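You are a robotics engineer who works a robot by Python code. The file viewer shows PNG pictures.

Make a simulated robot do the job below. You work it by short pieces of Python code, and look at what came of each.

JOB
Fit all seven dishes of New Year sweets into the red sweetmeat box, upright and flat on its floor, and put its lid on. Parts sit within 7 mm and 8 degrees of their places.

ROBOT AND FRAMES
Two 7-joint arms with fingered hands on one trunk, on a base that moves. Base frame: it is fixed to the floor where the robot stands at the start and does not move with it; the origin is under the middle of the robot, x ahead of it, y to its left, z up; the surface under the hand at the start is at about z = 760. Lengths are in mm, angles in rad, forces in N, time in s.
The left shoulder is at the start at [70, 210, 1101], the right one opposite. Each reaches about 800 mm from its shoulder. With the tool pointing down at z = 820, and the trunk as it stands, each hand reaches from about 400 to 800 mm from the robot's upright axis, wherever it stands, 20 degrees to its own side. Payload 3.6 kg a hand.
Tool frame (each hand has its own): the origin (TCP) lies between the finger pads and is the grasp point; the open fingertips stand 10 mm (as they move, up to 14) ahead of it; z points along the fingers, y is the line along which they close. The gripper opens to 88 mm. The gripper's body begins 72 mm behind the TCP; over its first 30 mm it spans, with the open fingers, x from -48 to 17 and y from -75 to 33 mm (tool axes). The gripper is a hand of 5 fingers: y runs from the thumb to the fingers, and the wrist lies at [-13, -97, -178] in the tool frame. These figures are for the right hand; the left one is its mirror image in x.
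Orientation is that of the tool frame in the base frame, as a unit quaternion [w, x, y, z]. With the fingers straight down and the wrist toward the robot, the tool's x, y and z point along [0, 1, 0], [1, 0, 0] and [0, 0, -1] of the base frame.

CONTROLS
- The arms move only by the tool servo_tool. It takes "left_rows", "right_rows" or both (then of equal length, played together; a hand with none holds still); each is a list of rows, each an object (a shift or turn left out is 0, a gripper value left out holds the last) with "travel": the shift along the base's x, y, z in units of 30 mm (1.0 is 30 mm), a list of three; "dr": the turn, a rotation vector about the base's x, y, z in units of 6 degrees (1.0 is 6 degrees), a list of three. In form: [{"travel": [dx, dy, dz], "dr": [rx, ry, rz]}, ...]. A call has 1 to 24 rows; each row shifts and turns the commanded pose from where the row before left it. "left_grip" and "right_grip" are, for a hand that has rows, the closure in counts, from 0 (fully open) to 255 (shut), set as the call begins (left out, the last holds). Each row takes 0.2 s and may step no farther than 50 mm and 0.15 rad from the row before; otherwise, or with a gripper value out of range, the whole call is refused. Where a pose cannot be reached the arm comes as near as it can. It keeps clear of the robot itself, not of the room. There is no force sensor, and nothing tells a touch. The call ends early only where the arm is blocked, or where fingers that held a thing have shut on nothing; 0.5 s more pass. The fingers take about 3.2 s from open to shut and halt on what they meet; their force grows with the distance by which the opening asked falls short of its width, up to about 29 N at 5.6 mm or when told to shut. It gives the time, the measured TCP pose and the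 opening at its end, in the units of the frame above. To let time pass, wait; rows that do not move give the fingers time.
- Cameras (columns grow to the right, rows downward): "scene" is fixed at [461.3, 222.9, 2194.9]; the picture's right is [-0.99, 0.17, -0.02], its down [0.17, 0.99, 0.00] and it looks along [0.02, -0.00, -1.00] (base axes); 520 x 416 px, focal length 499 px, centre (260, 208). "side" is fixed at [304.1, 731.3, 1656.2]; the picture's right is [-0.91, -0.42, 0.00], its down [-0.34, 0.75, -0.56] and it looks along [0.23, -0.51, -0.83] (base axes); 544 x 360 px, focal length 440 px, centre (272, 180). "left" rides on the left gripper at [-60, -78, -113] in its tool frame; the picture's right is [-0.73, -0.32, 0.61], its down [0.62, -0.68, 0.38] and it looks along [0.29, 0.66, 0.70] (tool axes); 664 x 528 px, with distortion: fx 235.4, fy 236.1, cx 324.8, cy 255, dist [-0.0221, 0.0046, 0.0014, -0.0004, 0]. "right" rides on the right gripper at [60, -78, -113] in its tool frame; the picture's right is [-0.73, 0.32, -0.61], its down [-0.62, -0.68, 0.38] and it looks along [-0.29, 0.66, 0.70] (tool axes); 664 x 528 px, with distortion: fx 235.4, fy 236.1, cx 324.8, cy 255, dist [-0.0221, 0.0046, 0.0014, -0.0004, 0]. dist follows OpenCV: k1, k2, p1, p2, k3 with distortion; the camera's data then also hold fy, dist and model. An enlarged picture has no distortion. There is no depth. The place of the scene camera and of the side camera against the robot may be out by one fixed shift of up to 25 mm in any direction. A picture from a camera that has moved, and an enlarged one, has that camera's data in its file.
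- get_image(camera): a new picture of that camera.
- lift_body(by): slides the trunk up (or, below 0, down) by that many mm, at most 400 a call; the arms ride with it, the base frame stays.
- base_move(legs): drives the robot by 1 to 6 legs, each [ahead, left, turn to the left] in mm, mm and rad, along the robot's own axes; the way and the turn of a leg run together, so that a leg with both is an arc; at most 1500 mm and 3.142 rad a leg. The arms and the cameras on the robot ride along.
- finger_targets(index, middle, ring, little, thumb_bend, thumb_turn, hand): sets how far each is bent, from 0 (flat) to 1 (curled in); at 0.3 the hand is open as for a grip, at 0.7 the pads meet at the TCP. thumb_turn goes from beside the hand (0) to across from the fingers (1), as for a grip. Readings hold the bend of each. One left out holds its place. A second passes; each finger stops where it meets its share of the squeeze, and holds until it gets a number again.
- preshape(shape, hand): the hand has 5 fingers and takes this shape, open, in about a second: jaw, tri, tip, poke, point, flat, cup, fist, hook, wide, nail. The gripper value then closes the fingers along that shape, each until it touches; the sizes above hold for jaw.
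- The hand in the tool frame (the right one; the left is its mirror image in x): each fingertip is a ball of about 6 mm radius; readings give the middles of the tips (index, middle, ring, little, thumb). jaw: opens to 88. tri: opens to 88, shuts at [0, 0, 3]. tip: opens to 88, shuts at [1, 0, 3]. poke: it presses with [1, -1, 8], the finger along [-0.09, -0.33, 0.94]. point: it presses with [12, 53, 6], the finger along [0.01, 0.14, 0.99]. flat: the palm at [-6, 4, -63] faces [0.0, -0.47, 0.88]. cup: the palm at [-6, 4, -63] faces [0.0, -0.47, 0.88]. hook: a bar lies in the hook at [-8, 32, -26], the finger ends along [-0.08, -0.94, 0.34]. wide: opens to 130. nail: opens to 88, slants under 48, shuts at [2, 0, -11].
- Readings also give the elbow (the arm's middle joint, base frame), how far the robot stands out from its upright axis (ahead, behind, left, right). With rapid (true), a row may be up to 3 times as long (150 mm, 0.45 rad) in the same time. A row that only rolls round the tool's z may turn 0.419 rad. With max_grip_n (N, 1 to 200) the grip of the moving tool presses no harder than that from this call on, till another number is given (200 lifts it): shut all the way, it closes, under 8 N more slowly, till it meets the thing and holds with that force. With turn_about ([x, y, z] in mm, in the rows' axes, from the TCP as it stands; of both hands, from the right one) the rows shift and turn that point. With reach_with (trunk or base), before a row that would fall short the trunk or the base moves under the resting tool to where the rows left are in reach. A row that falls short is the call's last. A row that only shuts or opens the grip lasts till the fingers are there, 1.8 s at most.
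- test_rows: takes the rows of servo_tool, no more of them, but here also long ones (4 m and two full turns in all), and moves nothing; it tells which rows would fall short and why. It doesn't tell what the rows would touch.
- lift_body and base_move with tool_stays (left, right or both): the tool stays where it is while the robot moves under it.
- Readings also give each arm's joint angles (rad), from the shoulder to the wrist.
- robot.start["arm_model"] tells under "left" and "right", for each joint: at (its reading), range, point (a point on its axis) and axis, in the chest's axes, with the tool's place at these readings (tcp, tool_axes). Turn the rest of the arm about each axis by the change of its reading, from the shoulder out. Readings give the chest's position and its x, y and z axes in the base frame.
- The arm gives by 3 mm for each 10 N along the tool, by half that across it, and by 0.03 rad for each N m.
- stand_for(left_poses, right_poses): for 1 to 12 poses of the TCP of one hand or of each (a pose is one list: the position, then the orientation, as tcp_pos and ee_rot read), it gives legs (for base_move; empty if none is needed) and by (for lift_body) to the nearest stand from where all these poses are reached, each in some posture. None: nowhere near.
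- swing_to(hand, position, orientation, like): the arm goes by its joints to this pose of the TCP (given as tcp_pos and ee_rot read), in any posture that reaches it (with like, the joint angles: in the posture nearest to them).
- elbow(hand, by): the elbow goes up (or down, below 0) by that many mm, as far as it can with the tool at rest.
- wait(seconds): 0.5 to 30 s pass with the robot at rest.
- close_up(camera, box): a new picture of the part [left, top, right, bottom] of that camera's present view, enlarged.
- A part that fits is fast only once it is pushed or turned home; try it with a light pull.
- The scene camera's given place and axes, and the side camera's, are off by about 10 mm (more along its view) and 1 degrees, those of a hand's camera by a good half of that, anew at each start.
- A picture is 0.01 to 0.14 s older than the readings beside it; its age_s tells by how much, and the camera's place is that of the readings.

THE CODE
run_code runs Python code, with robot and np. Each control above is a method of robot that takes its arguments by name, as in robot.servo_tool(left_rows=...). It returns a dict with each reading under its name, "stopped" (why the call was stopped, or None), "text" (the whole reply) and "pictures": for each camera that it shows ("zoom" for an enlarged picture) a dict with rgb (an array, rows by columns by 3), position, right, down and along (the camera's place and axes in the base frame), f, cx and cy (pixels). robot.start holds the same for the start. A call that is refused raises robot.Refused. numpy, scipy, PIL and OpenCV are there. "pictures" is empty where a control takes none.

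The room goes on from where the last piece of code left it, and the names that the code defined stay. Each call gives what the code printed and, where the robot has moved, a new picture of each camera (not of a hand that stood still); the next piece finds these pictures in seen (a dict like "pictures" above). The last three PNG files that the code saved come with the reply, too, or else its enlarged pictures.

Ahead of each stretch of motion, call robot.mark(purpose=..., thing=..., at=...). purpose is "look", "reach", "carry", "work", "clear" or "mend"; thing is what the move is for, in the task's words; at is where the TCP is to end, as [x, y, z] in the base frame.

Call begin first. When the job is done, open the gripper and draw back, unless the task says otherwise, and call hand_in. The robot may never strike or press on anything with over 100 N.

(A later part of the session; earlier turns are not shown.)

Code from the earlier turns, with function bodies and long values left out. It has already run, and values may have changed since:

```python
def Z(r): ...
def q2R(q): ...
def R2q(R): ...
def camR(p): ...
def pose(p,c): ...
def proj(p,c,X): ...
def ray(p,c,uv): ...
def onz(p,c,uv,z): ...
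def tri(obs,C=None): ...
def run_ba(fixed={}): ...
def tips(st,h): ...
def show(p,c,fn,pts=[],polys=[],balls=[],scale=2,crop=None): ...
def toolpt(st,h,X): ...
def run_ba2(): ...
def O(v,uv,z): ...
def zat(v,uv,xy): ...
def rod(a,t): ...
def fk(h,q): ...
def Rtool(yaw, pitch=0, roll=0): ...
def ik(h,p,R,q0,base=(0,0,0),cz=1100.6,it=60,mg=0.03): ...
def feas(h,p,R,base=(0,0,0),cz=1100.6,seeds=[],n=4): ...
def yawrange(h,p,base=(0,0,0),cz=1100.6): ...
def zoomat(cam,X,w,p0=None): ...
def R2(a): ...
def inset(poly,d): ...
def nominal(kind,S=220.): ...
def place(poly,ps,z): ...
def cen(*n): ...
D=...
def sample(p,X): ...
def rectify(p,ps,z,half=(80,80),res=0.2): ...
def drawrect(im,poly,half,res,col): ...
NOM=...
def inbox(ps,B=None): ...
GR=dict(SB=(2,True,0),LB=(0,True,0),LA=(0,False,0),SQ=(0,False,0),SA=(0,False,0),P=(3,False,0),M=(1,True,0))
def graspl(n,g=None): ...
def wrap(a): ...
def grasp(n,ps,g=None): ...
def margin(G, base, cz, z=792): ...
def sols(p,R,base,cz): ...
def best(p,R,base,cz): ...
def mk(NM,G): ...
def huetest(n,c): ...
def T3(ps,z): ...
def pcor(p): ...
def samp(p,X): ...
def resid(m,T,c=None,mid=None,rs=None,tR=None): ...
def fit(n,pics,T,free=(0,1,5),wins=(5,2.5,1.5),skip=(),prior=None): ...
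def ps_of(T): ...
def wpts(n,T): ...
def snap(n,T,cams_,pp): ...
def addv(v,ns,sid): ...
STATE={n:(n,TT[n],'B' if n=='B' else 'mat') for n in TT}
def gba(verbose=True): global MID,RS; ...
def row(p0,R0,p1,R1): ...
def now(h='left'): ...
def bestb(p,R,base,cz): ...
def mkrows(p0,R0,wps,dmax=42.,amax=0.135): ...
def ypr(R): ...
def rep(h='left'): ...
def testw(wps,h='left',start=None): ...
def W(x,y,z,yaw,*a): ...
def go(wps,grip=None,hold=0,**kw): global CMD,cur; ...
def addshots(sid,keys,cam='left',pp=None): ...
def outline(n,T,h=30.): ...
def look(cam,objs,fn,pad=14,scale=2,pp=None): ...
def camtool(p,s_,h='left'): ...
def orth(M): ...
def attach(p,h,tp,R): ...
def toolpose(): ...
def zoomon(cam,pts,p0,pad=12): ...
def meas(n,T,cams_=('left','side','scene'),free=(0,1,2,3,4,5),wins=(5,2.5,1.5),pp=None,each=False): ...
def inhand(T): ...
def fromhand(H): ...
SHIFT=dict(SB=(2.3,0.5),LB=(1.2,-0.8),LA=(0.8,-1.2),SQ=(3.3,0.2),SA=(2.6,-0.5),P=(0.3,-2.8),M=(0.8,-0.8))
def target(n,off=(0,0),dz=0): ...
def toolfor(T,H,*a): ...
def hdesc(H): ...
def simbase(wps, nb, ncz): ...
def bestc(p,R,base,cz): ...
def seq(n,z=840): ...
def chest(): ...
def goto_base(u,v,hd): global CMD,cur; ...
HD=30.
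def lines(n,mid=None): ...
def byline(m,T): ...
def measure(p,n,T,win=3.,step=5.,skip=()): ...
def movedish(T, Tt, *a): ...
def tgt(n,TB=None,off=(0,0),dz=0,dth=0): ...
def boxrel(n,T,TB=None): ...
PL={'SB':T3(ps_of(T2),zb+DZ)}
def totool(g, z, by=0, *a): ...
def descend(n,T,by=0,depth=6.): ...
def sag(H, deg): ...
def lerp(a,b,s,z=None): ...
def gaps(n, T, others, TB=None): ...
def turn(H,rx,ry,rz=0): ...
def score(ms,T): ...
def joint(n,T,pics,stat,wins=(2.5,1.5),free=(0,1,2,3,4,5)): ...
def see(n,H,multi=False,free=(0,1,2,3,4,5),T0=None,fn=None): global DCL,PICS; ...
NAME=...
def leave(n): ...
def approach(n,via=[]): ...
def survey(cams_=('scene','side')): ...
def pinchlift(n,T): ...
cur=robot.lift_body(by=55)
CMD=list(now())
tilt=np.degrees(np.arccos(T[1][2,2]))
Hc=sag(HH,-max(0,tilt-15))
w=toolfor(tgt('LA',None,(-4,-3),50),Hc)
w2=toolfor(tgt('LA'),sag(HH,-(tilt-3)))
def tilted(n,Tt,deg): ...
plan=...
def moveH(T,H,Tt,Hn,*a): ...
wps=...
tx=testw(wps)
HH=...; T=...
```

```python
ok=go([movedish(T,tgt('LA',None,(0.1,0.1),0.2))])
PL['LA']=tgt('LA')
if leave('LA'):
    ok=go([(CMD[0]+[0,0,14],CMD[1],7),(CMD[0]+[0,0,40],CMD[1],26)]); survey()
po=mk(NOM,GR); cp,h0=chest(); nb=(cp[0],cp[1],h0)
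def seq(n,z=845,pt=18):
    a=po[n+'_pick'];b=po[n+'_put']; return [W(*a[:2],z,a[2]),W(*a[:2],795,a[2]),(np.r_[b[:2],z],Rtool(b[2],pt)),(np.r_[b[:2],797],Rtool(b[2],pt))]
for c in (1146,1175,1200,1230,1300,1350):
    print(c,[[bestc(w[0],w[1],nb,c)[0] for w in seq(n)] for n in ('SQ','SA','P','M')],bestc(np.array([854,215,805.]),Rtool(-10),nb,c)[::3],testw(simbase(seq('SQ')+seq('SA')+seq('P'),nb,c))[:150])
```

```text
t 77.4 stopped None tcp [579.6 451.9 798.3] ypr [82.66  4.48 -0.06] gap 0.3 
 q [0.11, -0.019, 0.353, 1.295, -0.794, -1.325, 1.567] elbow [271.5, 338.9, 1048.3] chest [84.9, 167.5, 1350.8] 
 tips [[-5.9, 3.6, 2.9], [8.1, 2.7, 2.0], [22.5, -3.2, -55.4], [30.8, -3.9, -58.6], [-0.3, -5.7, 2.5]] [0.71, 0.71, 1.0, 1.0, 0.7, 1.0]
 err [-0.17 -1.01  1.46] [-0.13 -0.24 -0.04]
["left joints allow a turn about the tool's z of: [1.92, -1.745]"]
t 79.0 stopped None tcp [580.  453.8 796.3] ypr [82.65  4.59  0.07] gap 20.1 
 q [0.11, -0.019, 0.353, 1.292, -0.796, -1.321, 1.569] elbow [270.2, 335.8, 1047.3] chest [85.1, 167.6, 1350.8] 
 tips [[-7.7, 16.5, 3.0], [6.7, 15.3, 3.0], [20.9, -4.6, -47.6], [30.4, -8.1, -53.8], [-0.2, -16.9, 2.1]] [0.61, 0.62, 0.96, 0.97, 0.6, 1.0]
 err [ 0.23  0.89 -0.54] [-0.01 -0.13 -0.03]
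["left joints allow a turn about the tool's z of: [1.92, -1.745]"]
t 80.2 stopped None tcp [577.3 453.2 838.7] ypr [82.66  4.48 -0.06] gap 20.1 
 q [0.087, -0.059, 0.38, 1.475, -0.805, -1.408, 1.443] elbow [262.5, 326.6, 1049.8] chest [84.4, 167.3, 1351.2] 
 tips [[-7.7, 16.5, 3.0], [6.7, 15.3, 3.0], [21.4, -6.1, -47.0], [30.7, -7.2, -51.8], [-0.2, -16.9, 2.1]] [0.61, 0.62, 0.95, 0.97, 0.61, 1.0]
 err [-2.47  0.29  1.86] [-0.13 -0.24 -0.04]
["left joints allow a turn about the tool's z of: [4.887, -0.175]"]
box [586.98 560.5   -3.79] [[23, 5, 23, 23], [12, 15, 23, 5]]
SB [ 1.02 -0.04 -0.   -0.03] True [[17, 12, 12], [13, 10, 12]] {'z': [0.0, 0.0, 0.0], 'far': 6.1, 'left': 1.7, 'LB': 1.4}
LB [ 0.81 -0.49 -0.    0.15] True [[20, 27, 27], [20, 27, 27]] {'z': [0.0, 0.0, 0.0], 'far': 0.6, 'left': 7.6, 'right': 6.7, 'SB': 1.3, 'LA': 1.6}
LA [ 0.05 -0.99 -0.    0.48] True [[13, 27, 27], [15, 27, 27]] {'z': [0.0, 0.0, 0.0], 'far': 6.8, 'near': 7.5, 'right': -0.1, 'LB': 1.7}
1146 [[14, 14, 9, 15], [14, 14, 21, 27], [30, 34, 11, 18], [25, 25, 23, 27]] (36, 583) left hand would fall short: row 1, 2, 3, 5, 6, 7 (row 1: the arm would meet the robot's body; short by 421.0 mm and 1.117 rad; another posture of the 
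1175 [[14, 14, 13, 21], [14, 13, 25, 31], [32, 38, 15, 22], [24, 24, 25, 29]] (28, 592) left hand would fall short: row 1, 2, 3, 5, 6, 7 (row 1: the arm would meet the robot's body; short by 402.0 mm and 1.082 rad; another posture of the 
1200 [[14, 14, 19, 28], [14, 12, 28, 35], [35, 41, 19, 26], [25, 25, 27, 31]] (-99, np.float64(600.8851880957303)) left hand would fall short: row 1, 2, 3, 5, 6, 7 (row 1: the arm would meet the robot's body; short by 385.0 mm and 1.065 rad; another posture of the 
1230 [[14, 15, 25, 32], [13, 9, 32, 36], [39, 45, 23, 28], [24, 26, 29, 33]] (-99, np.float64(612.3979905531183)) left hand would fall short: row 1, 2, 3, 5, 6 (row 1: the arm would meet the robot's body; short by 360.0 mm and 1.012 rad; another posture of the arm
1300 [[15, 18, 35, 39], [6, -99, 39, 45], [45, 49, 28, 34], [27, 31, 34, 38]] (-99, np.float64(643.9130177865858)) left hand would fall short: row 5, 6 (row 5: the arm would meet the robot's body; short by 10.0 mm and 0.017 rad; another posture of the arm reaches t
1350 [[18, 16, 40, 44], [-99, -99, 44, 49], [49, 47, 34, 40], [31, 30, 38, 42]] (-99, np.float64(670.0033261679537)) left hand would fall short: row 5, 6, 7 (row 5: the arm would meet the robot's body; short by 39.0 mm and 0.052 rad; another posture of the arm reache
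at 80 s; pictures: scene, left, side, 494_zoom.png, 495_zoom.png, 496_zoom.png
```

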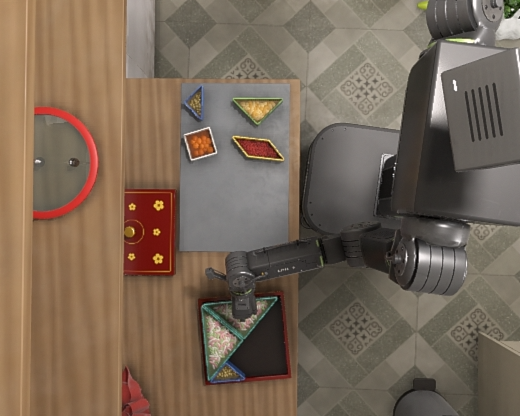

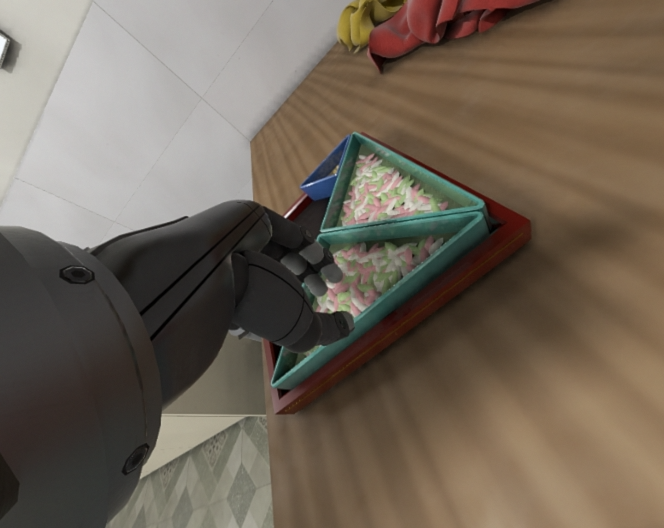

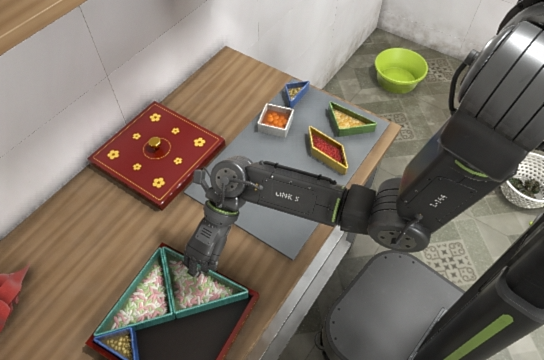

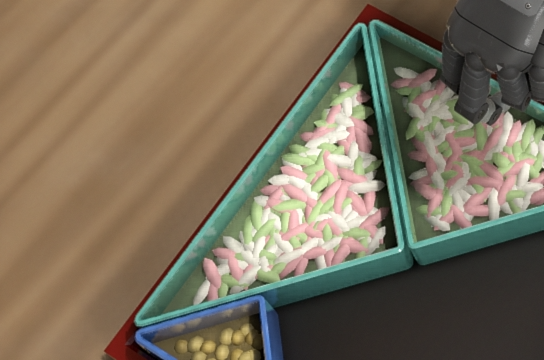

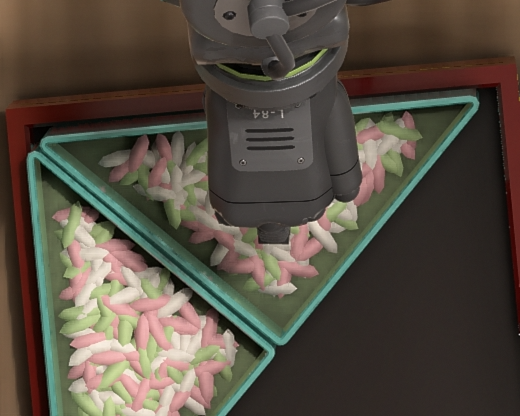

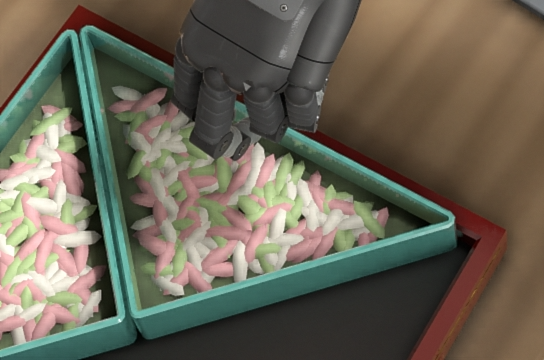

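```python
for n in ('SQ','SA','P','M'): _=meas(n,STATE[n][1],('scene',),free=(0,1,5))
a=po['SQ_pick']
for c in (1175,1210):
    dz=cp[2]-c
    for via in ([],[W(590,300,900,0)],[W(600,350,900,-20)]):
        print(c,len(via),testw(via+[W(*a[:2],826+dz,a[2])]+simbase(seq('SQ')[1:]+seq('SA')+seq('P'),nb,c))[:150])
```

```text
SQ [622.1    4.   801.02] 7.36 tilt [0. 0.] [('scene', [12, 12, 12, 12], 0.01)]
SA [ 615.18 -112.38  801.02] -10.23 tilt [0. 0.] [('scene', [17, 12, 12], 0.09)]
P [464.42  42.07 801.02] -15.49 tilt [0. 0.] [('scene', [12, 18, 12, 18], 0.01)]
M [448.24 -71.7  801.02] 80.31 tilt [0. 0.] [('scene', [26, 18, 18], 0.08)]
1175 0 left hand would fall short: row 1, 2, 3, 5, 6, 7 (row 1: the arm would meet the robot's body; short by 390.0 mm and 1.065 rad; another posture of the 
1175 1 left hand would fall short: row 2, 3, 4, 6, 7, 8 (row 2: the arm would meet the robot's body; short by 139.0 mm and 0.052 rad; another posture of the 
1175 1 left hand would fall short: row 2, 3, 4, 6, 7, 8 (row 2: the arm would meet the robot's body; short by 127.0 mm and 0.175 rad; another posture of the 
1210 0 left hand would fall short: row 1, 2, 3, 5, 6, 7 (row 1: the arm would meet the robot's body; short by 360.0 mm and 1.012 rad; another posture of the 
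1210 1 left hand would fall short: row 2, 3, 4, 6, 7, 8 (row 2: the arm would meet the robot's body; short by 98.0 mm and 0.035 rad; another posture of the a
1210 1 left hand would fall short: row 2, 3, 4, 6, 7 (row 2: the arm would meet the robot's body; short by 82.0 mm and 0.105 rad; another posture of the arm
at 80 s; pictures: scene, side, 507_zoom.png, 509_zoom.png, 511_zoom.png
```

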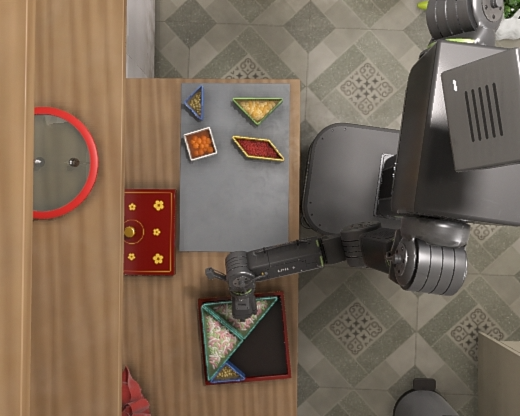

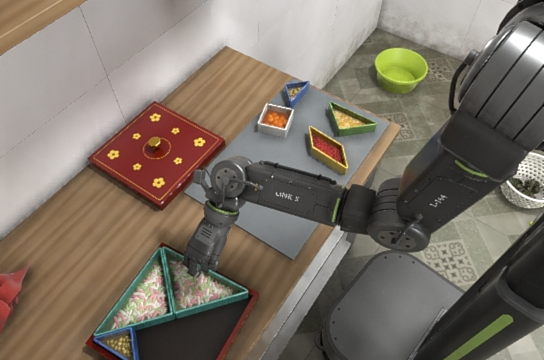

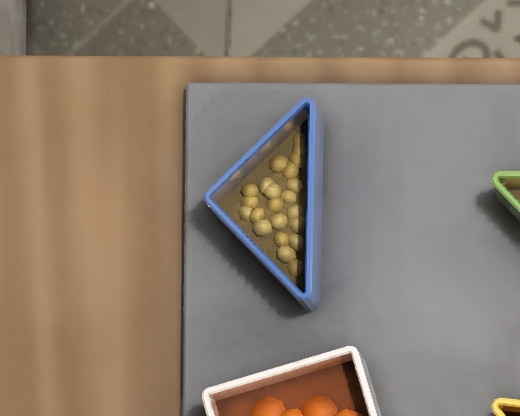

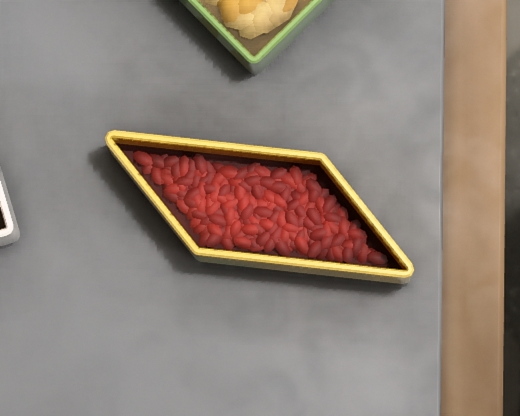

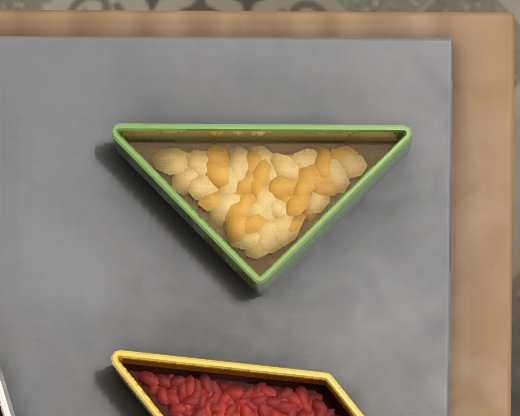

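```python
robot.mark(purpose='reach',thing=NAME['SQ'],at=[float(a[0]),float(a[1]),795])
via=W(590,340,910,20); tx=testw([via]); print(tx)
if 'every' in tx: ok=go([via])
end=W(*a[:2],835+140,a[2]); r=bestc(end[0],end[1],nb,cp[2]); print(r); qg=r[1]
for s in np.linspace(0,1,9):
    q=np.array(cur['left_joint angles'])*(1-s)+qg*s; t_,R_,pts,_=fk('left',q); Rb=rod([0,0,1],nb[2]); o=cp
    print((Rb@t_+o).round(),ypr(Rb@R_).round(),(Rb@pts[3]+o).round(),(Rb@pts[5]+o).round())
```

```text
every row is in reach
t 82.4 stopped None tcp [589.1 341.1 911.8] ypr [19.95  0.28  0.2 ] gap 20.1 
 q [-0.14, 0.187, 0.035, 1.951, -0.215, -1.302, 0.689] elbow [214.3, 409.5, 1049.0] chest [84.9, 167.3, 1349.9] 
 tips [[-7.7, 16.5, 3.0], [6.7, 15.3, 3.0], [21.4, -6.1, -47.0], [30.7, -7.2, -51.8], [0.1, -15.8, 2.0]] [0.61, 0.62, 0.95, 0.97, 0.61, 1.0]
 err [-0.9  1.1  1.8] [ 0.28 -0.2  -0.05]
["left joints allow a turn about the tool's z of: [4.189, -0.524]"]
(14, array([ 1.61, -0.05, -2.31,  1.44,  1.05, -1.14,  2.23]), array([ 491.,  221., 1343.]), 487)
[587. 339. 914.] [20.  0.  0.] [ 215.  407. 1049.] [ 491.  317. 1091.]
[610. 162. 956.] [ 10.  -2. -18.] [ 273.  371. 1051.] [ 508.  213. 1124.]
[ 582.   16. 1010.] [ -2.  -4. -31.] [ 326.  337. 1066.] [ 498.  121. 1163.]
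[ 522.  -85. 1049.] [-14.  -6. -36.] [ 374.  306. 1094.] [ 468.   47. 1194.]
[ 456. -138. 1056.] [-22.  -9. -36.] [ 415.  279. 1132.] [ 430.   -4. 1206.]
[ 417. -146. 1030.] [-25. -13. -29.] [ 448.  257. 1177.] [ 402.  -32. 1197.]
[ 425. -120.  990.] [-19. -15. -19.] [ 472.  240. 1229.] [ 399.  -38. 1174.]
[485. -69. 963.] [ -8. -11.  -7.] [ 487.  228. 1285.] [ 429.  -27. 1153.]
[587.  -0. 976.] [ 7.  0. -0.] [ 492.  222. 1344.] [ 490.    0. 1153.]
at 82 s; pictures: scene, left, side
```

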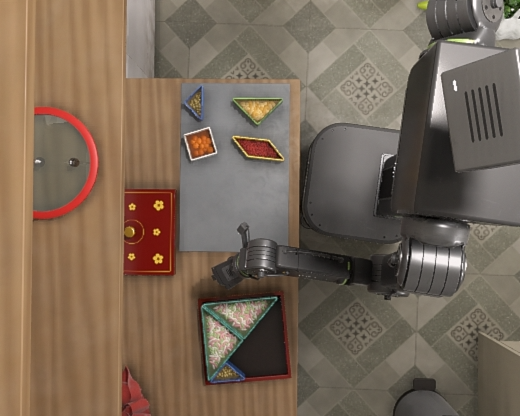

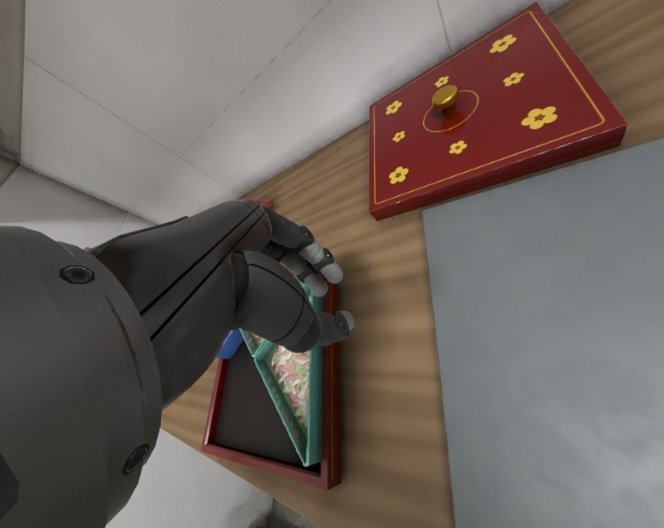

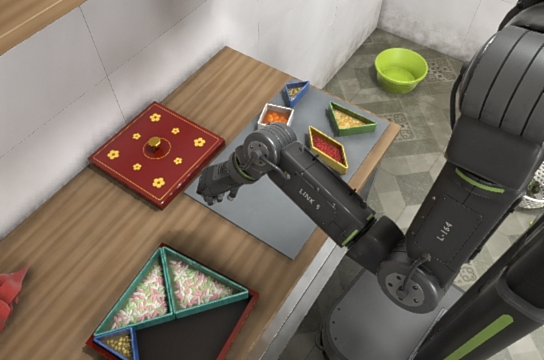

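```python
cur=robot.elbow(hand='left',by=140); rep(); CMD=list(now())
end=W(*a[:2],826+140,a[2])
tx=testw([end]+simbase(seq('SQ')[1:]+seq('SA')+seq('P'),nb,1210)); print(tx)
if 'every' in tx:
    ok=go([end])
    if ok:
        cur=robot.lift_body(by=-140); rep(); CMD=[(CMD[0]+[0,0,-140]+now()[0])/2,CMD[1]]
        T=meas('SQ',STATE['SQ'][1],('left',),free=(0,1,2,5)); g=grasp('SQ',ps_of(T)); tp,R=now(); print('wall in tool',R.T@(np.r_[g[:2],T[0][2]]-tp))
```

```text
t 84.2 stopped None tcp [589.5 341.1 911.4] ypr [19.95  0.13 -0.19] gap 20.1 
 q [0.386, 1.023, -1.035, 1.948, 0.183, -1.309, 1.698] elbow [363.5, 565.4, 1186.9] chest [85.3, 167.4, 1350.3] 
 tips [[-7.7, 16.5, 3.0], [6.7, 15.3, 3.0], [21.4, -6.1, -47.0], [30.7, -7.2, -51.8], [0.1, -15.8, 2.0]] [0.61, 0.62, 0.95, 0.97, 0.61, 1.0]
left hand would fall short: row 3, 5 (row 3: joint 3, 6 at its end (1 is at the shoulder); short by 296.0 mm and 0.349 rad; another posture of the arm reaches the last pose; with reach_with the robot looks for a place from which the rows are in reach)
at 84 s; pictures: scene, side
```

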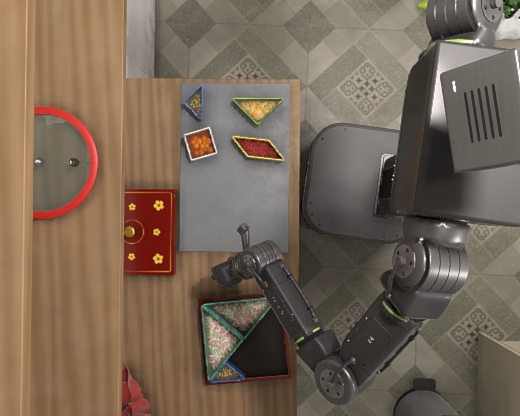

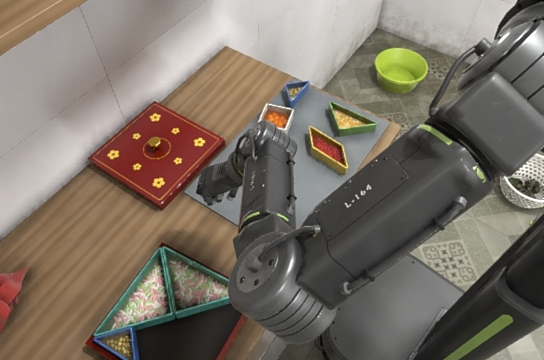

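```python
cp,h0=chest(); nb=(cp[0],cp[1],h0)
for c in (1210,1240,1260,1280,1350):
    dz=cp[2]-c
    for pt in (0,10,20):
        s_=seq('SQ',pt=pt)
        print(c,pt,testw([W(*a[:2],826+dz,a[2])]+simbase(s_[1:]+seq('SA',pt=pt)+seq('P',pt=pt),nb,c))[22:120],'|',testw([W(*a[:2],826+dz,a[2])]+simbase([s_[1],(np.array([590,380,850.]),Rtool(10,pt))]+s_[2:]+seq('SA',pt=pt),nb,c))[22:110])
```

```text
1210 0  | 
1210 10  | 
1210 20 hort: row 3, 5 (row 3: joint 3, 6 at its end (1 is at the shoulder); short by 320.0 mm and 0.384 r | hort: row 6 (row 6: joint 3, 6 at its end (1 is at the shoulder); short by 575.0 mm and 
1240 0  | 
1240 10  | 
1240 20 hort: row 3, 5 (row 3: joint 3, 6 at its end (1 is at the shoulder); short by 296.0 mm and 0.349 r | hort: row 7 (row 7: the arm would meet the robot's body; short by 10.0 mm and 0.0 rad; a
1260 0 hort: row 6 (row 6: the arm would meet the robot's body; short by 8.0 mm and 0.0 rad; another post | hort: row 7 (row 7: the arm would meet the robot's body; short by 8.0 mm and 0.0 rad; an
1260 10 hort: row 6 (row 6: the arm would meet the robot's body; short by 8.0 mm and 0.0 rad; another post | hort: row 7 (row 7: the arm would meet the robot's body; short by 6.0 mm and 0.0 rad; an
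1260 20 hort: row 3, 6 (row 3: joint 3, 6 at its end (1 is at the shoulder); short by 259.0 mm and 0.314 r | hort: row 7 (row 7: the arm would meet the robot's body; short by 6.0 mm and 0.0 rad; an
1280 0 hort: row 6 (row 6: the arm would meet the robot's body; short by 26.0 mm and 0.0 rad; another pos | hort: row 7 (row 7: the arm would meet the robot's body; short by 28.0 mm and 0.0 rad; a
1280 10 hort: row 6 (row 6: the arm would meet the robot's body; short by 26.0 mm and 0.0 rad; another pos | hort: row 7 (row 7: the arm would meet the robot's body; short by 28.0 mm and 0.0 rad; a
1280 20 hort: row 6 (row 6: the arm would meet the robot's body; short by 27.0 mm and 0.0 rad; another pos | hort: row 7 (row 7: the arm would meet the robot's body; short by 28.0 mm and 0.0 rad; a
1350 0 hort: row 5, 6, 7 (row 5: the arm is stretched; short by 36.0 mm and 0.052 rad; another posture of | hort: row 6, 7, 8 (row 6: the arm would meet the robot's body; short by 36.0 mm and 0.05
1350 10 hort: row 5, 6, 7 (row 5: the arm is stretched; short by 36.0 mm and 0.052 rad; another posture of | hort: row 6, 7, 8 (row 6: the arm would meet the robot's body; short by 38.0 mm and 0.05
1350 20 hort: row 5, 6, 7 (row 5: the arm is stretched; short by 36.0 mm and 0.052 rad; another posture of | hort: row 6, 7, 8 (row 6: the arm would meet the robot's body; short by 38.0 mm and 0.05
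at 84 s; pictures: scene, side
```

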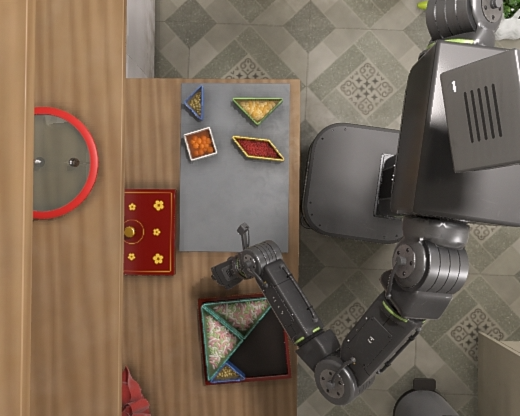

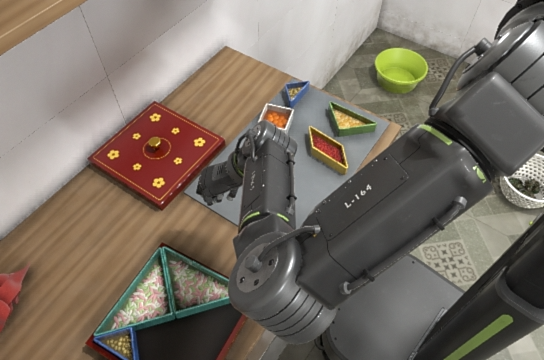

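```python
ok=go([W(*a[:2],824+135,a[2])])
if ok:
    cur=robot.lift_body(by=-135); rep(); CMD=[(CMD[0]+[0,0,-135]+now()[0])/2,CMD[1]]
    T=meas('SQ',STATE['SQ'][1],('left',),free=(0,1,2,5)); g=grasp('SQ',ps_of(T)); tp,R=now(); print('wall in tool',R.T@(np.r_[g[:2],T[0][2]]-tp))
    if np.linalg.norm(T[0]-STATE['SQ'][1][0])<3.5 and abs(ps_of(T)[2]-D['SQ'][1][2])<1.5:
        ok,T=descend('SQ',T,0,5.5)
        if ok: T,HH=pinchlift('SQ',T)
```

```text
t 86.7 stopped None tcp [588.2  -0.6 959.2] ypr [ 7.22 -0.4   0.11] gap 20.1 
 q [1.422, 0.047, -2.094, 1.407, 0.852, -1.29, 2.112] elbow [493.9, 249.8, 1288.7] chest [85.4, 167.0, 1351.7] 
 tips [[-7.7, 16.5, 3.0], [6.7, 15.3, 3.0], [21.4, -6.1, -47.0], [30.7, -7.2, -51.8], [0.1, -15.8, 2.0]] [0.61, 0.62, 0.95, 0.97, 0.61, 1.0]
 err [2.33 0.13 0.2 ] [ 0.05  0.41 -0.15]
["left joints allow a turn about the tool's z of: [1.396, -0.873]"]
t 88.9 stopped None tcp [586.6  -0.8 825.1] ypr [ 7.38 -0.24  0.1 ] gap 20.1 
 q [1.424, 0.045, -2.096, 1.407, 0.853, -1.288, 2.114] elbow [496.9, 253.1, 1157.8] chest [84.3, 167.5, 1216.3] 
 tips [[-7.7, 16.5, 3.0], [6.7, 15.3, 3.0], [21.4, -6.1, -47.0], [30.7, -7.2, -51.8], [0.1, -15.8, 2.0]] [0.61, 0.62, 0.95, 0.97, 0.61, 1.0]
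SQ [620.77   5.25 802.19] 7.55 tilt [0. 0.] [('left', [7, 12, 8, 1, 13, 13, 0, 0, 0, 0, 6], 0.05)]
wall in tool [ 1.46 -1.85 22.92]
t 90.6 stopped None tcp [585.3   0.2 795.9] ypr [ 7.22  0.16 -0.01] gap 20.1 
 q [1.358, 0.023, -2.117, 1.339, 0.803, -1.258, 2.128] elbow [489.5, 248.5, 1137.7] chest [84.5, 167.3, 1216.3] 
 tips [[-7.7, 16.5, 3.0], [6.7, 15.3, 3.0], [21.4, -6.1, -47.0], [30.7, -7.2, -51.8], [0.1, -15.8, 2.0]] [0.61, 0.62, 0.95, 0.97, 0.61, 1.0]
 err [ 1.19 -0.27 -0.24] [ 0.08  0.09 -0.31]
["left joints allow a turn about the tool's z of: [2.618, -0.873]"]
SQ [620.55   4.91 802.08] 7.42 tilt [0. 0.] [('left', [9, 12, 6, 0, 7, 13, 0, 0, 0, 0, 5], 0.06)]
wall in tool [ 0.11 -1.03 -6.18]
t 92.0 stopped None tcp [586.1   0.5 795.8] ypr [ 7.22  0.16 -0.01] gap 0.8 
 q [1.356, 0.023, -2.117, 1.339, 0.801, -1.258, 2.128] elbow [485.3, 245.7, 1138.8] chest [84.5, 167.2, 1216.3] 
 tips [[-7.2, 4.5, 1.7], [7.5, 4.2, 3.0], [20.5, -6.3, -49.2], [29.9, -7.6, -53.5], [0.2, -6.3, 1.7]] [0.71, 0.71, 0.97, 0.98, 0.69, 1.0]
 err [ 1.99  0.03 -0.34] [ 0.08  0.09 -0.31]
["left joints allow a turn about the tool's z of: [2.618, -0.873]"]
   [('left', [4, 12, 7, 0, 12, 13, 0, 0, 2, 0, 4]), ('side', [0, 0, 2, 12, 5, 0, 0, 8, 0, 0, 0, 7]), ('scene', [0, 12, 12, 8])] [('B', 0), ('SB', 0), ('LB', 0), ('LA', 0)] dc [ 1.2  -0.39  0.12  0.02  0.1   0.03]
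SQ hand (array([ 0.78, 35.53, -6.51]), array([ 0.37, -0.29, -0.15])) rel [  71.1  -607.72   -3.06  -33.68] tilt [0.15 0.25] 
   {'z': [-3.1, -2.8, -3.0, -3.3], 'far': -4.5, 'right': -486.2}
t 93.4 stopped None tcp [585.5  -2.  851.8] ypr [7.22 0.09 0.08] gap 0.0 
 q [1.484, 0.066, -2.07, 1.482, 0.885, -1.335, 2.114] elbow [499.9, 256.1, 1174.0] chest [84.7, 167.2, 1214.8] 
 tips [[-7.2, 5.0, 3.9], [6.5, 5.3, 4.7], [21.7, -4.9, -54.7], [31.0, -4.8, -58.4], [-0.1, -4.7, 1.4]] [0.7, 0.7, 1.0, 1.0, 0.69, 1.0]
 err [ 1.39 -2.47 -0.34] [ 0.15  0.17 -0.31]
["left joints allow a turn about the tool's z of: [1.396, -0.873]"]
   [('left', [3, 12, 7, 0, 13, 13, 0, 0, 4]), ('side', [0, 0, 2, 5, 2, 0, 0, 13, 0, 0, 0, 8]), ('scene', [0, 12, 12, 9, 1, 0, 0, 13, 0, 5, 0, 6])] [('B', 0), ('SB', 0), ('LB', 0), ('LA', 0)] dc [0.69 0.04 0.89 0.02 0.07 0.03]
SQ hand (array([ 0.89, 37.43,  6.2 ]), array([  0.48, -19.76,  -0.71])) rel [  67.84 -609.9    39.83  -33.43] tilt [19.06  3.23] 
   {'z': [53.0, 53.8, 30.2, 29.4], 'far': 5.5, 'right': -489.1}
at 93 s; pictures: scene, right, left, side, a.png
```

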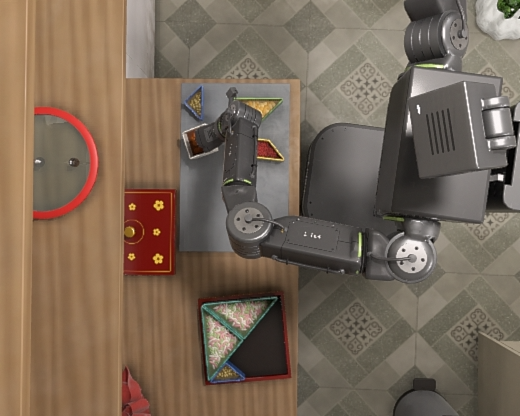

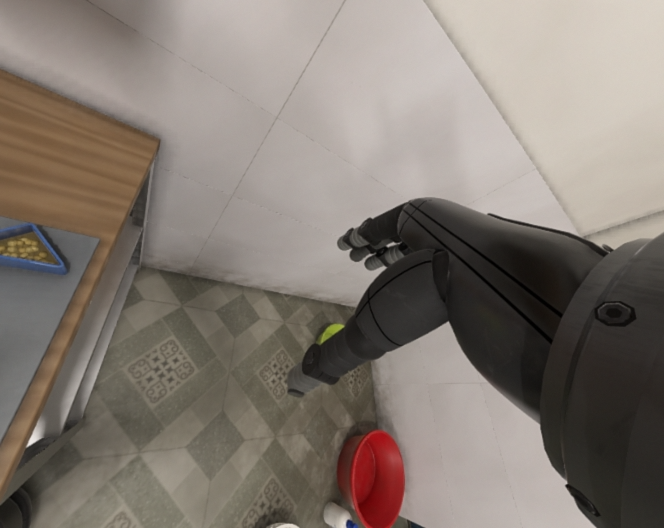

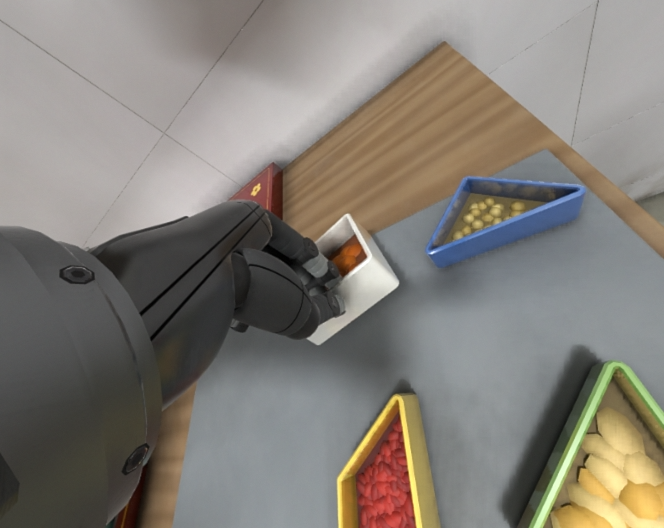

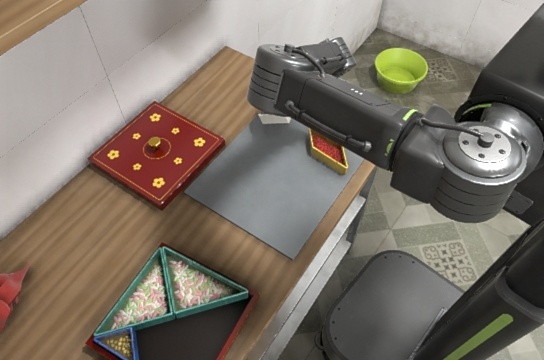

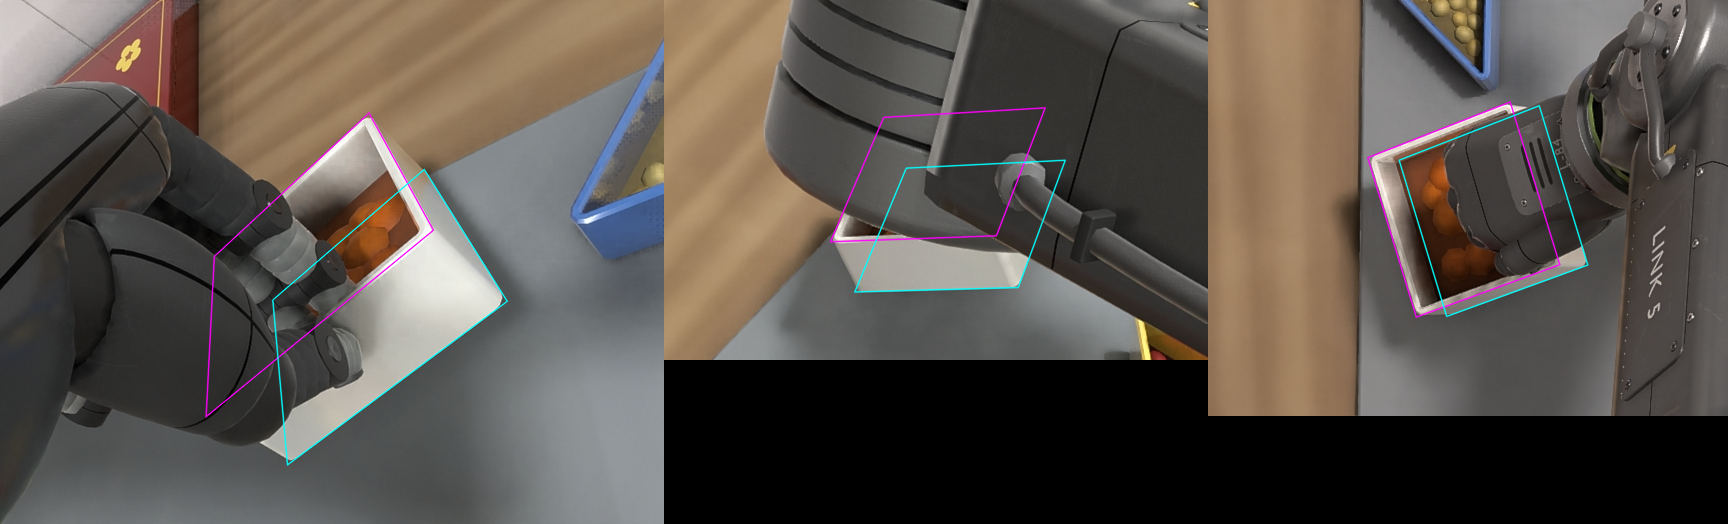

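```python
SHIFT['SQ']=(2.3,-0.15); print(gaps('SQ',tgt('SQ'),PL))
fin=toolfor(tgt('SQ'),sag(HH,-5)); nxt=[(fin[0]+[0,0,40],fin[1]),W(590,350,840,0)]+seq('SA',pt=10)
for rem in (0,3,6,10):
    w=toolfor(tgt('SQ',None,(-9,0),48),sag(HH,-rem))
    wps=[(np.array([587,60,856.]),Rtool(7,11)),(np.array([585,400,856.]),Rtool(15,12)),w]
    tx=testw(wps+[fin]+nxt); print(rem,w[0],ypr(w[1]),tx[:140])
    if 'every' in tx: break
if 'every' in tx:
    ok=go(wps); T,HH=see('SQ',HH,multi=True,fn='a.png')
```

```text
{'z': [0.0, 0.0, 0.0, 0.0], 'left': 3.4, 'SB': 0.6, 'LB': 0.5, 'LA': 4.0}
0 [556.16 590.77 845.83] [40.43 19.75  0.92] every row is in reach
t 97.4 stopped None tcp [556.9 592.9 845.2] ypr [40.53 19.4   1.09] gap 0.0 
 q [1.234, 1.635, -2.154, 2.061, -0.04, -1.225, 2.283] elbow [297.7, 643.8, 1199.8] chest [83.9, 171.1, 1215.8] 
 tips [[-7.2, 5.0, 3.9], [7.5, 5.2, 3.9], [20.7, -3.6, -55.3], [31.0, -4.8, -58.4], [0.8, -5.4, 1.3]] [0.7, 0.7, 1.0, 1.0, 0.69, 1.0]
 err [ 0.74  2.13 -0.63] [-0.11  0.36  0.15]
["left joints allow a turn about the tool's z of: [4.363, -0.175]"]
   [('left', [3, 12, 7, 0, 13, 10, 0, 0, 3, 0, 1]), ('side', [0, 9, 11, 6, 2]), ('scene', [4, 12, 12, 5, 5])] [('B', 2), ('SB', 17), ('LB', 75), ('LA', 41)] dc [-0.38 -0.35  0.98 -0.03  0.2   0.  ]
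SQ hand (array([ 0.32, 36.87,  8.11]), array([ -0.88, -22.22,  -1.06])) rel [-5.57  1.92 44.71 -1.17] tilt [2.39 1.79] 
   {'z': [46.7, 46.5, 42.8, 43.0], 'left': 1.9, 'SB': 5.0, 'LB': 6.9, 'LA': 7.9}
at 97 s; pictures: scene, left, side, a.png
```

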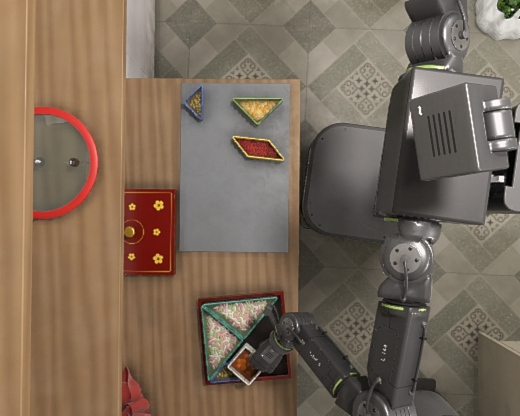

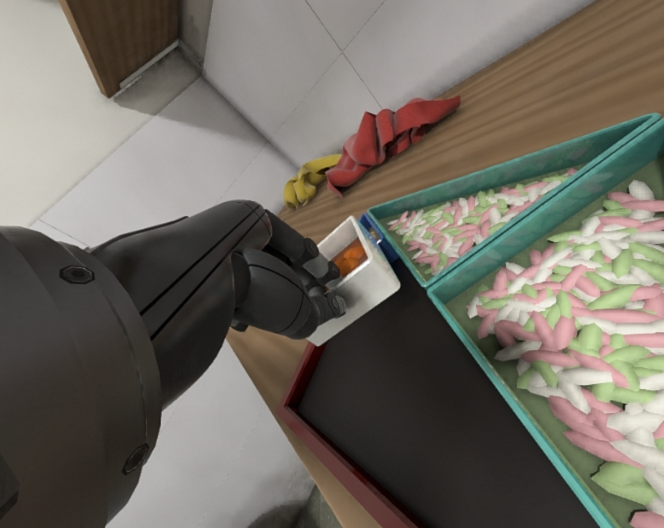

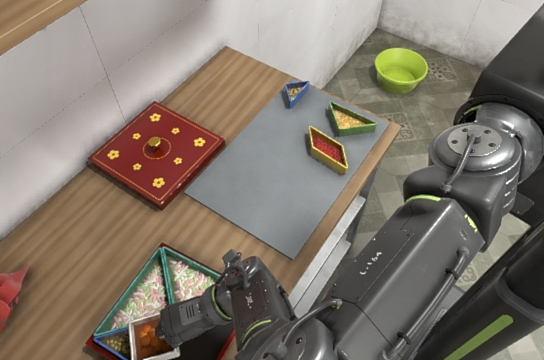

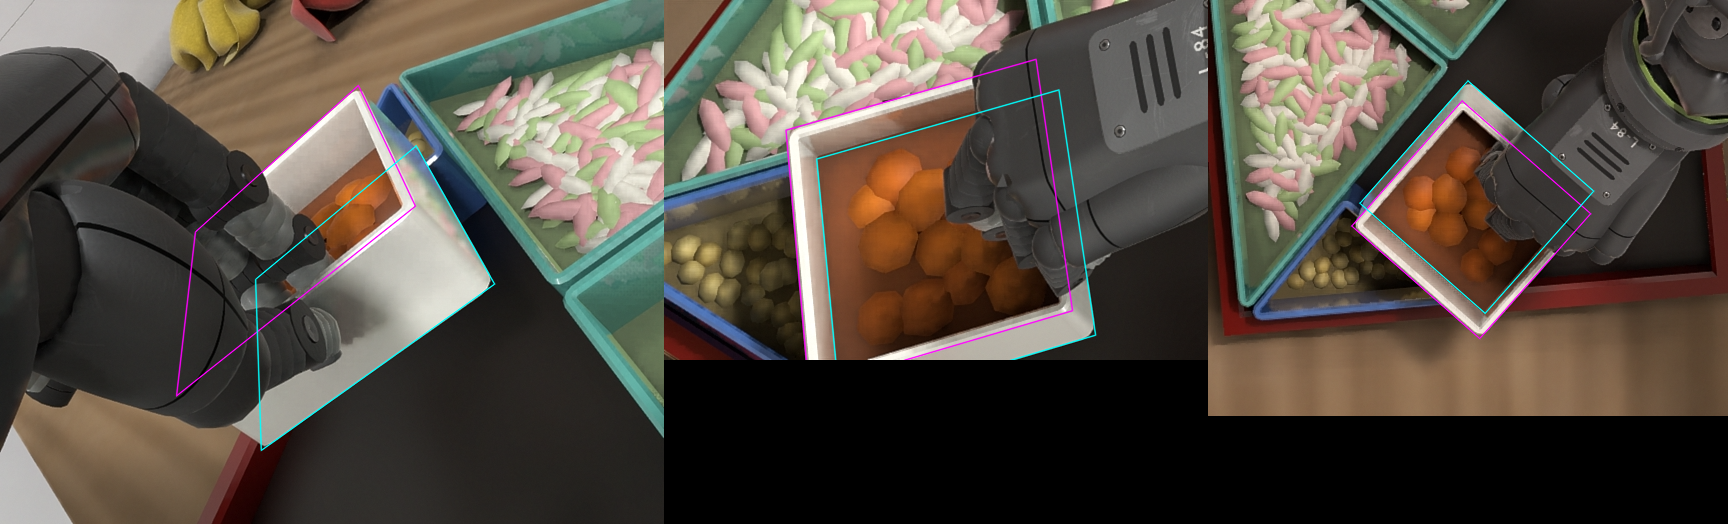

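```python
plan=[tilted('SQ',tgt('SQ',None,(-7,-.5),36),2),tilted('SQ',tgt('SQ',None,(-7,-.5),9),2),tilted('SQ',tgt('SQ',None,(-3,0),4.5),2)]
wps=[movedish(T,Tt,9) for Tt in plan]; tx=testw(wps); print(tx)
if 'every' in tx:
    ok=go(wps); T,HH=see('SQ',HH,fn='a.png'); g_=gaps('SQ',T,PL)
    if ok and min(g_['z'])<6 and max(g_['z'])<9:
        ok=go([moveH(T,HH,tgt('SQ',None,(0,0),0.4),sag(HH,-3),3)]); T,HH=see('SQ',sag(HH,-3),fn='a.png')
```

```text
every row is in reach
t 99.4 stopped None tcp [563.5 588.1 802.6] ypr [41.46 20.62  0.83] gap 0.0 
 q [1.15, 1.463, -2.197, 1.923, -0.059, -1.264, 2.459] elbow [341.8, 627.5, 1175.4] chest [83.9, 171.2, 1215.8] 
 tips [[-7.2, 5.0, 3.9], [6.9, 5.0, 4.0], [20.7, -3.6, -55.3], [31.0, -4.8, -58.4], [0.4, -5.6, 1.4]] [0.7, 0.7, 1.0, 1.0, 0.69, 1.0]
 err [ 1.88  0.06 -1.02] [-0.01  0.14 -0.17]
["left joints allow a turn about the tool's z of: [1.396, -0.349]"]
   [('left', [3, 12, 7, 0, 3, 0, 0, 0, 2]), ('side', [0, 10, 11, 4]), ('scene', [4, 12, 12, 8])] [('B', 0), ('SB', 34), ('LB', 74), ('LA', 42)] dc [ 0.32 -0.09  1.61 -0.18 -0.    0.02]
SQ hand (array([ 0.22, 36.8 ,  6.98]), array([ -0.33, -21.51,   0.14])) rel [ 0.5  -1.47  3.21  0.36] tilt [ 1.47 -0.12] 
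   {'z': [4.5, 3.2, 1.9, 3.3], 'left': 4.8, 'SB': 2.8, 'LB': 1.1, 'LA': 1.8}
t 100.2 stopped None tcp [564.6 589.8 799.7] ypr [41.47 18.63 -0.18] gap 0.0 
 q [1.152, 1.48, -2.192, 1.913, -0.056, -1.204, 2.461] elbow [337.3, 628.7, 1178.2] chest [83.8, 171.1, 1215.8] 
 tips [[-7.2, 5.0, 3.9], [6.9, 5.0, 4.0], [20.7, -3.6, -55.3], [31.0, -4.8, -58.4], [0.4, -5.6, 1.4]] [0.7, 0.7, 1.0, 1.0, 0.69, 1.0]
 err [ 1.38  0.29 -0.55] [ 0.08  0.22 -0.17]
["left joints allow a turn about the tool's z of: [1.222, -0.873]"]
   [('left', [3, 12, 3, 0, 3]), ('side', [0, 10, 11, 4]), ('scene', [4, 12, 12, 6])] [('B', 0), ('SB', 33), ('LB', 74), ('LA', 42)] dc [ 0.71 -0.12  0.49 -0.07 -0.08 -0.08]
SQ hand (array([ 0.55, 36.91,  5.34]), array([  0.22, -18.84,   0.42])) rel [ 1.43 -0.75  1.2   0.55] tilt [0.24 0.  ] 
   {'z': [1.4, 1.2, 1.0, 1.2], 'left': 4.1, 'SB': 1.3, 'LB': 0.6, 'LA': 3.3}
at 100 s; pictures: scene, left, side, a.png
```

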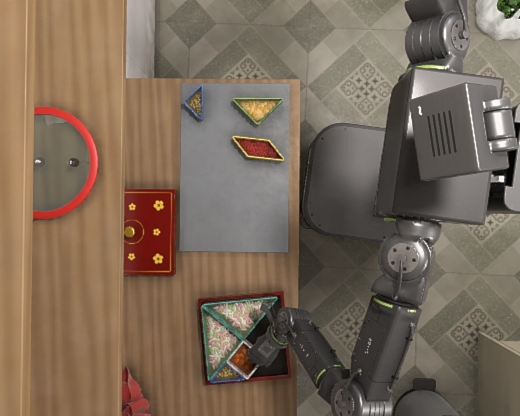

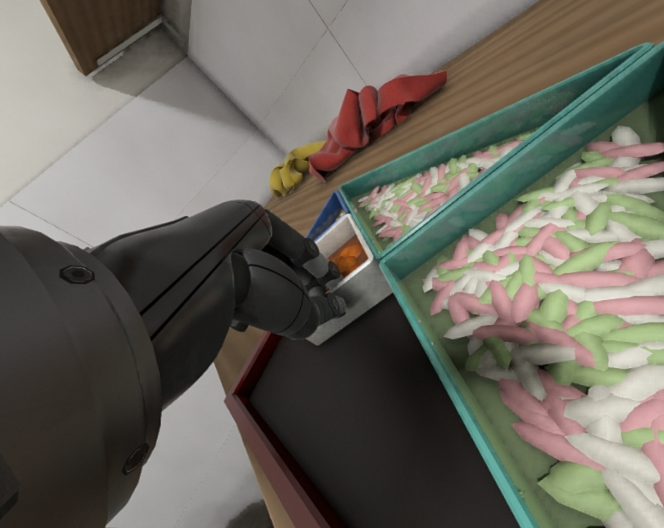

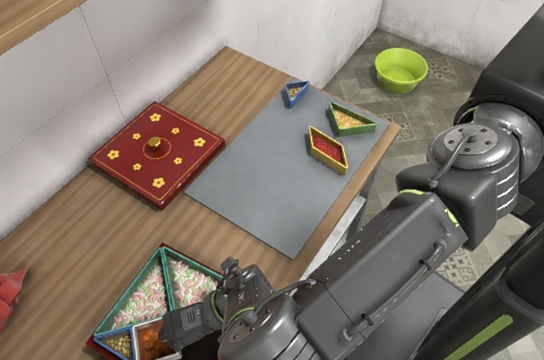

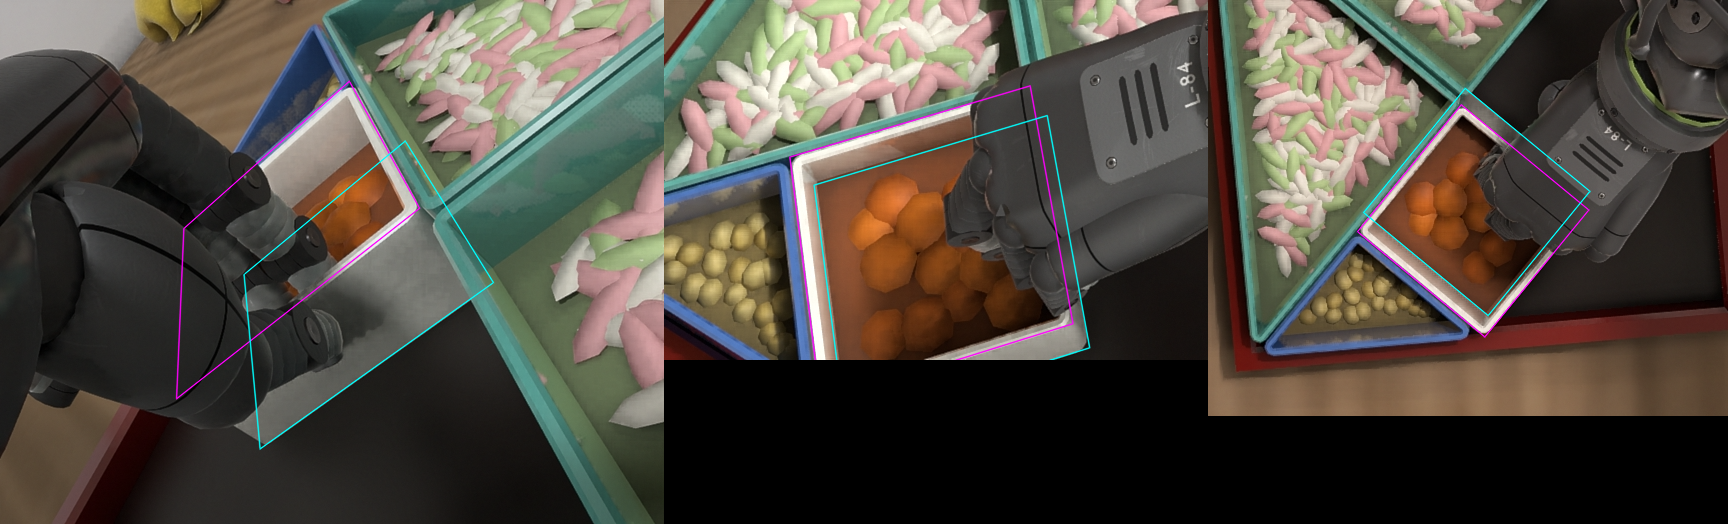

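```python
ok=go([movedish(T,tgt('SQ',None,(0,0.1),0.4))])
PL['SQ']=tgt('SQ')
if leave('SQ'):
    ok,T=approach('SA',[W(590,380,842,0)]); survey()
```

```text
t 101.0 stopped None tcp [563.3 590.  799.2] ypr [41.12 18.83 -0.55] gap 0.0 
 q [1.147, 1.482, -2.192, 1.908, -0.07, -1.192, 2.468] elbow [336.5, 628.8, 1180.1] chest [83.8, 171.2, 1215.8] 
 tips [[-7.8, 3.8, 3.3], [8.4, 4.0, 3.0], [20.7, -3.6, -55.3], [31.0, -4.8, -58.4], [-0.6, -6.0, 0.9]] [0.7, 0.7, 1.0, 1.0, 0.69, 1.0]
 err [-0.57 -0.42 -0.14] [-0.05  0.08 -0.08]
["left joints allow a turn about the tool's z of: [1.222, -0.873]"]
t 102.6 stopped None tcp [563.3 589.9 799.7] ypr [41.12 18.83 -0.55] gap 19.3 
 q [1.148, 1.482, -2.192, 1.908, -0.07, -1.192, 2.468] elbow [336.5, 628.8, 1180.1] chest [83.7, 171.1, 1215.8] 
 tips [[-7.0, 14.7, 3.7], [6.4, 16.5, 2.5], [20.6, -6.0, -46.5], [31.4, -7.0, -53.2], [0.5, -16.5, 1.7]] [0.61, 0.61, 0.96, 0.97, 0.61, 1.0]
 err [-0.57 -0.52  0.36] [-0.05  0.08 -0.08]
["left joints allow a turn about the tool's z of: [1.222, -0.873]"]
every row is in reach
t 108.4 stopped None tcp [ 601.6 -110.4  819.6] ypr [-10.23  -0.16  -0.01] gap 18.8 
 q [1.127, -0.173, -1.655, 0.906, 0.55, -1.171, 1.491] elbow [444.1, 195.1, 1084.9] chest [85.3, 166.7, 1216.4] 
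 tips [[-7.0, 14.7, 3.7], [6.4, 16.5, 2.5], [20.6, -6.0, -46.5], [29.7, -7.1, -51.9], [0.5, -16.5, 1.7]] [0.61, 0.61, 0.96, 0.96, 0.61, 1.0]
 err [ 2.16 -0.85 -2.4 ] [0.01 0.16 0.  ]
["left joints allow a turn about the tool's z of: [1.047, -0.349]"]
SA [ 615.52 -111.55  800.49] -10.23 tilt [0. 0.] [('left', [9, 11, 3, 19, 0, 0, 4, 7], 0.05)]
[ 615.24 -112.4   -10.23]
wall in tool [ 1.35 -2.1  19.11]
box [586.99 560.55  -3.78] [[23, 22, 23, 23], [13, 23, 23, 4]]
SB [ 1.36  0.27 -0.   -0.08] True [[17, 12, 12], [13, 10, 12]] {'z': [0.0, 0.0, 0.0], 'far': 5.8, 'left': 1.4, 'LB': 1.2, 'SQ': 1.0}
LB [ 0.82 -0.56 -0.    0.16] True [[20, 27, 27], [20, 27, 27]] {'z': [0.0, 0.0, 0.0], 'far': 0.6, 'left': 7.6, 'right': 6.7, 'SB': 1.3, 'LA': 1.7, 'SQ': 0.6}
LA [ 0.11 -0.96 -0.    0.47] True [[20, 27, 27], [20, 27, 27]] {'z': [0.0, 0.0, 0.0], 'far': 6.8, 'near': 7.5, 'right': -0.1, 'LB': 1.7, 'SQ': 4.0}
SQ [ 2.56  0.3  -0.   -0.27] True [[12, 12, 12, 12], [12, 12, 11, 3]] {'z': [0.0, 0.0, 0.0, 0.0], 'left': 3.0, 'SB': 0.4, 'LB': 0.5, 'LA': 4.3}
at 108 s; pictures: scene, left, side, 635_zoom.png, 636_zoom.png, 637_zoom.png
```

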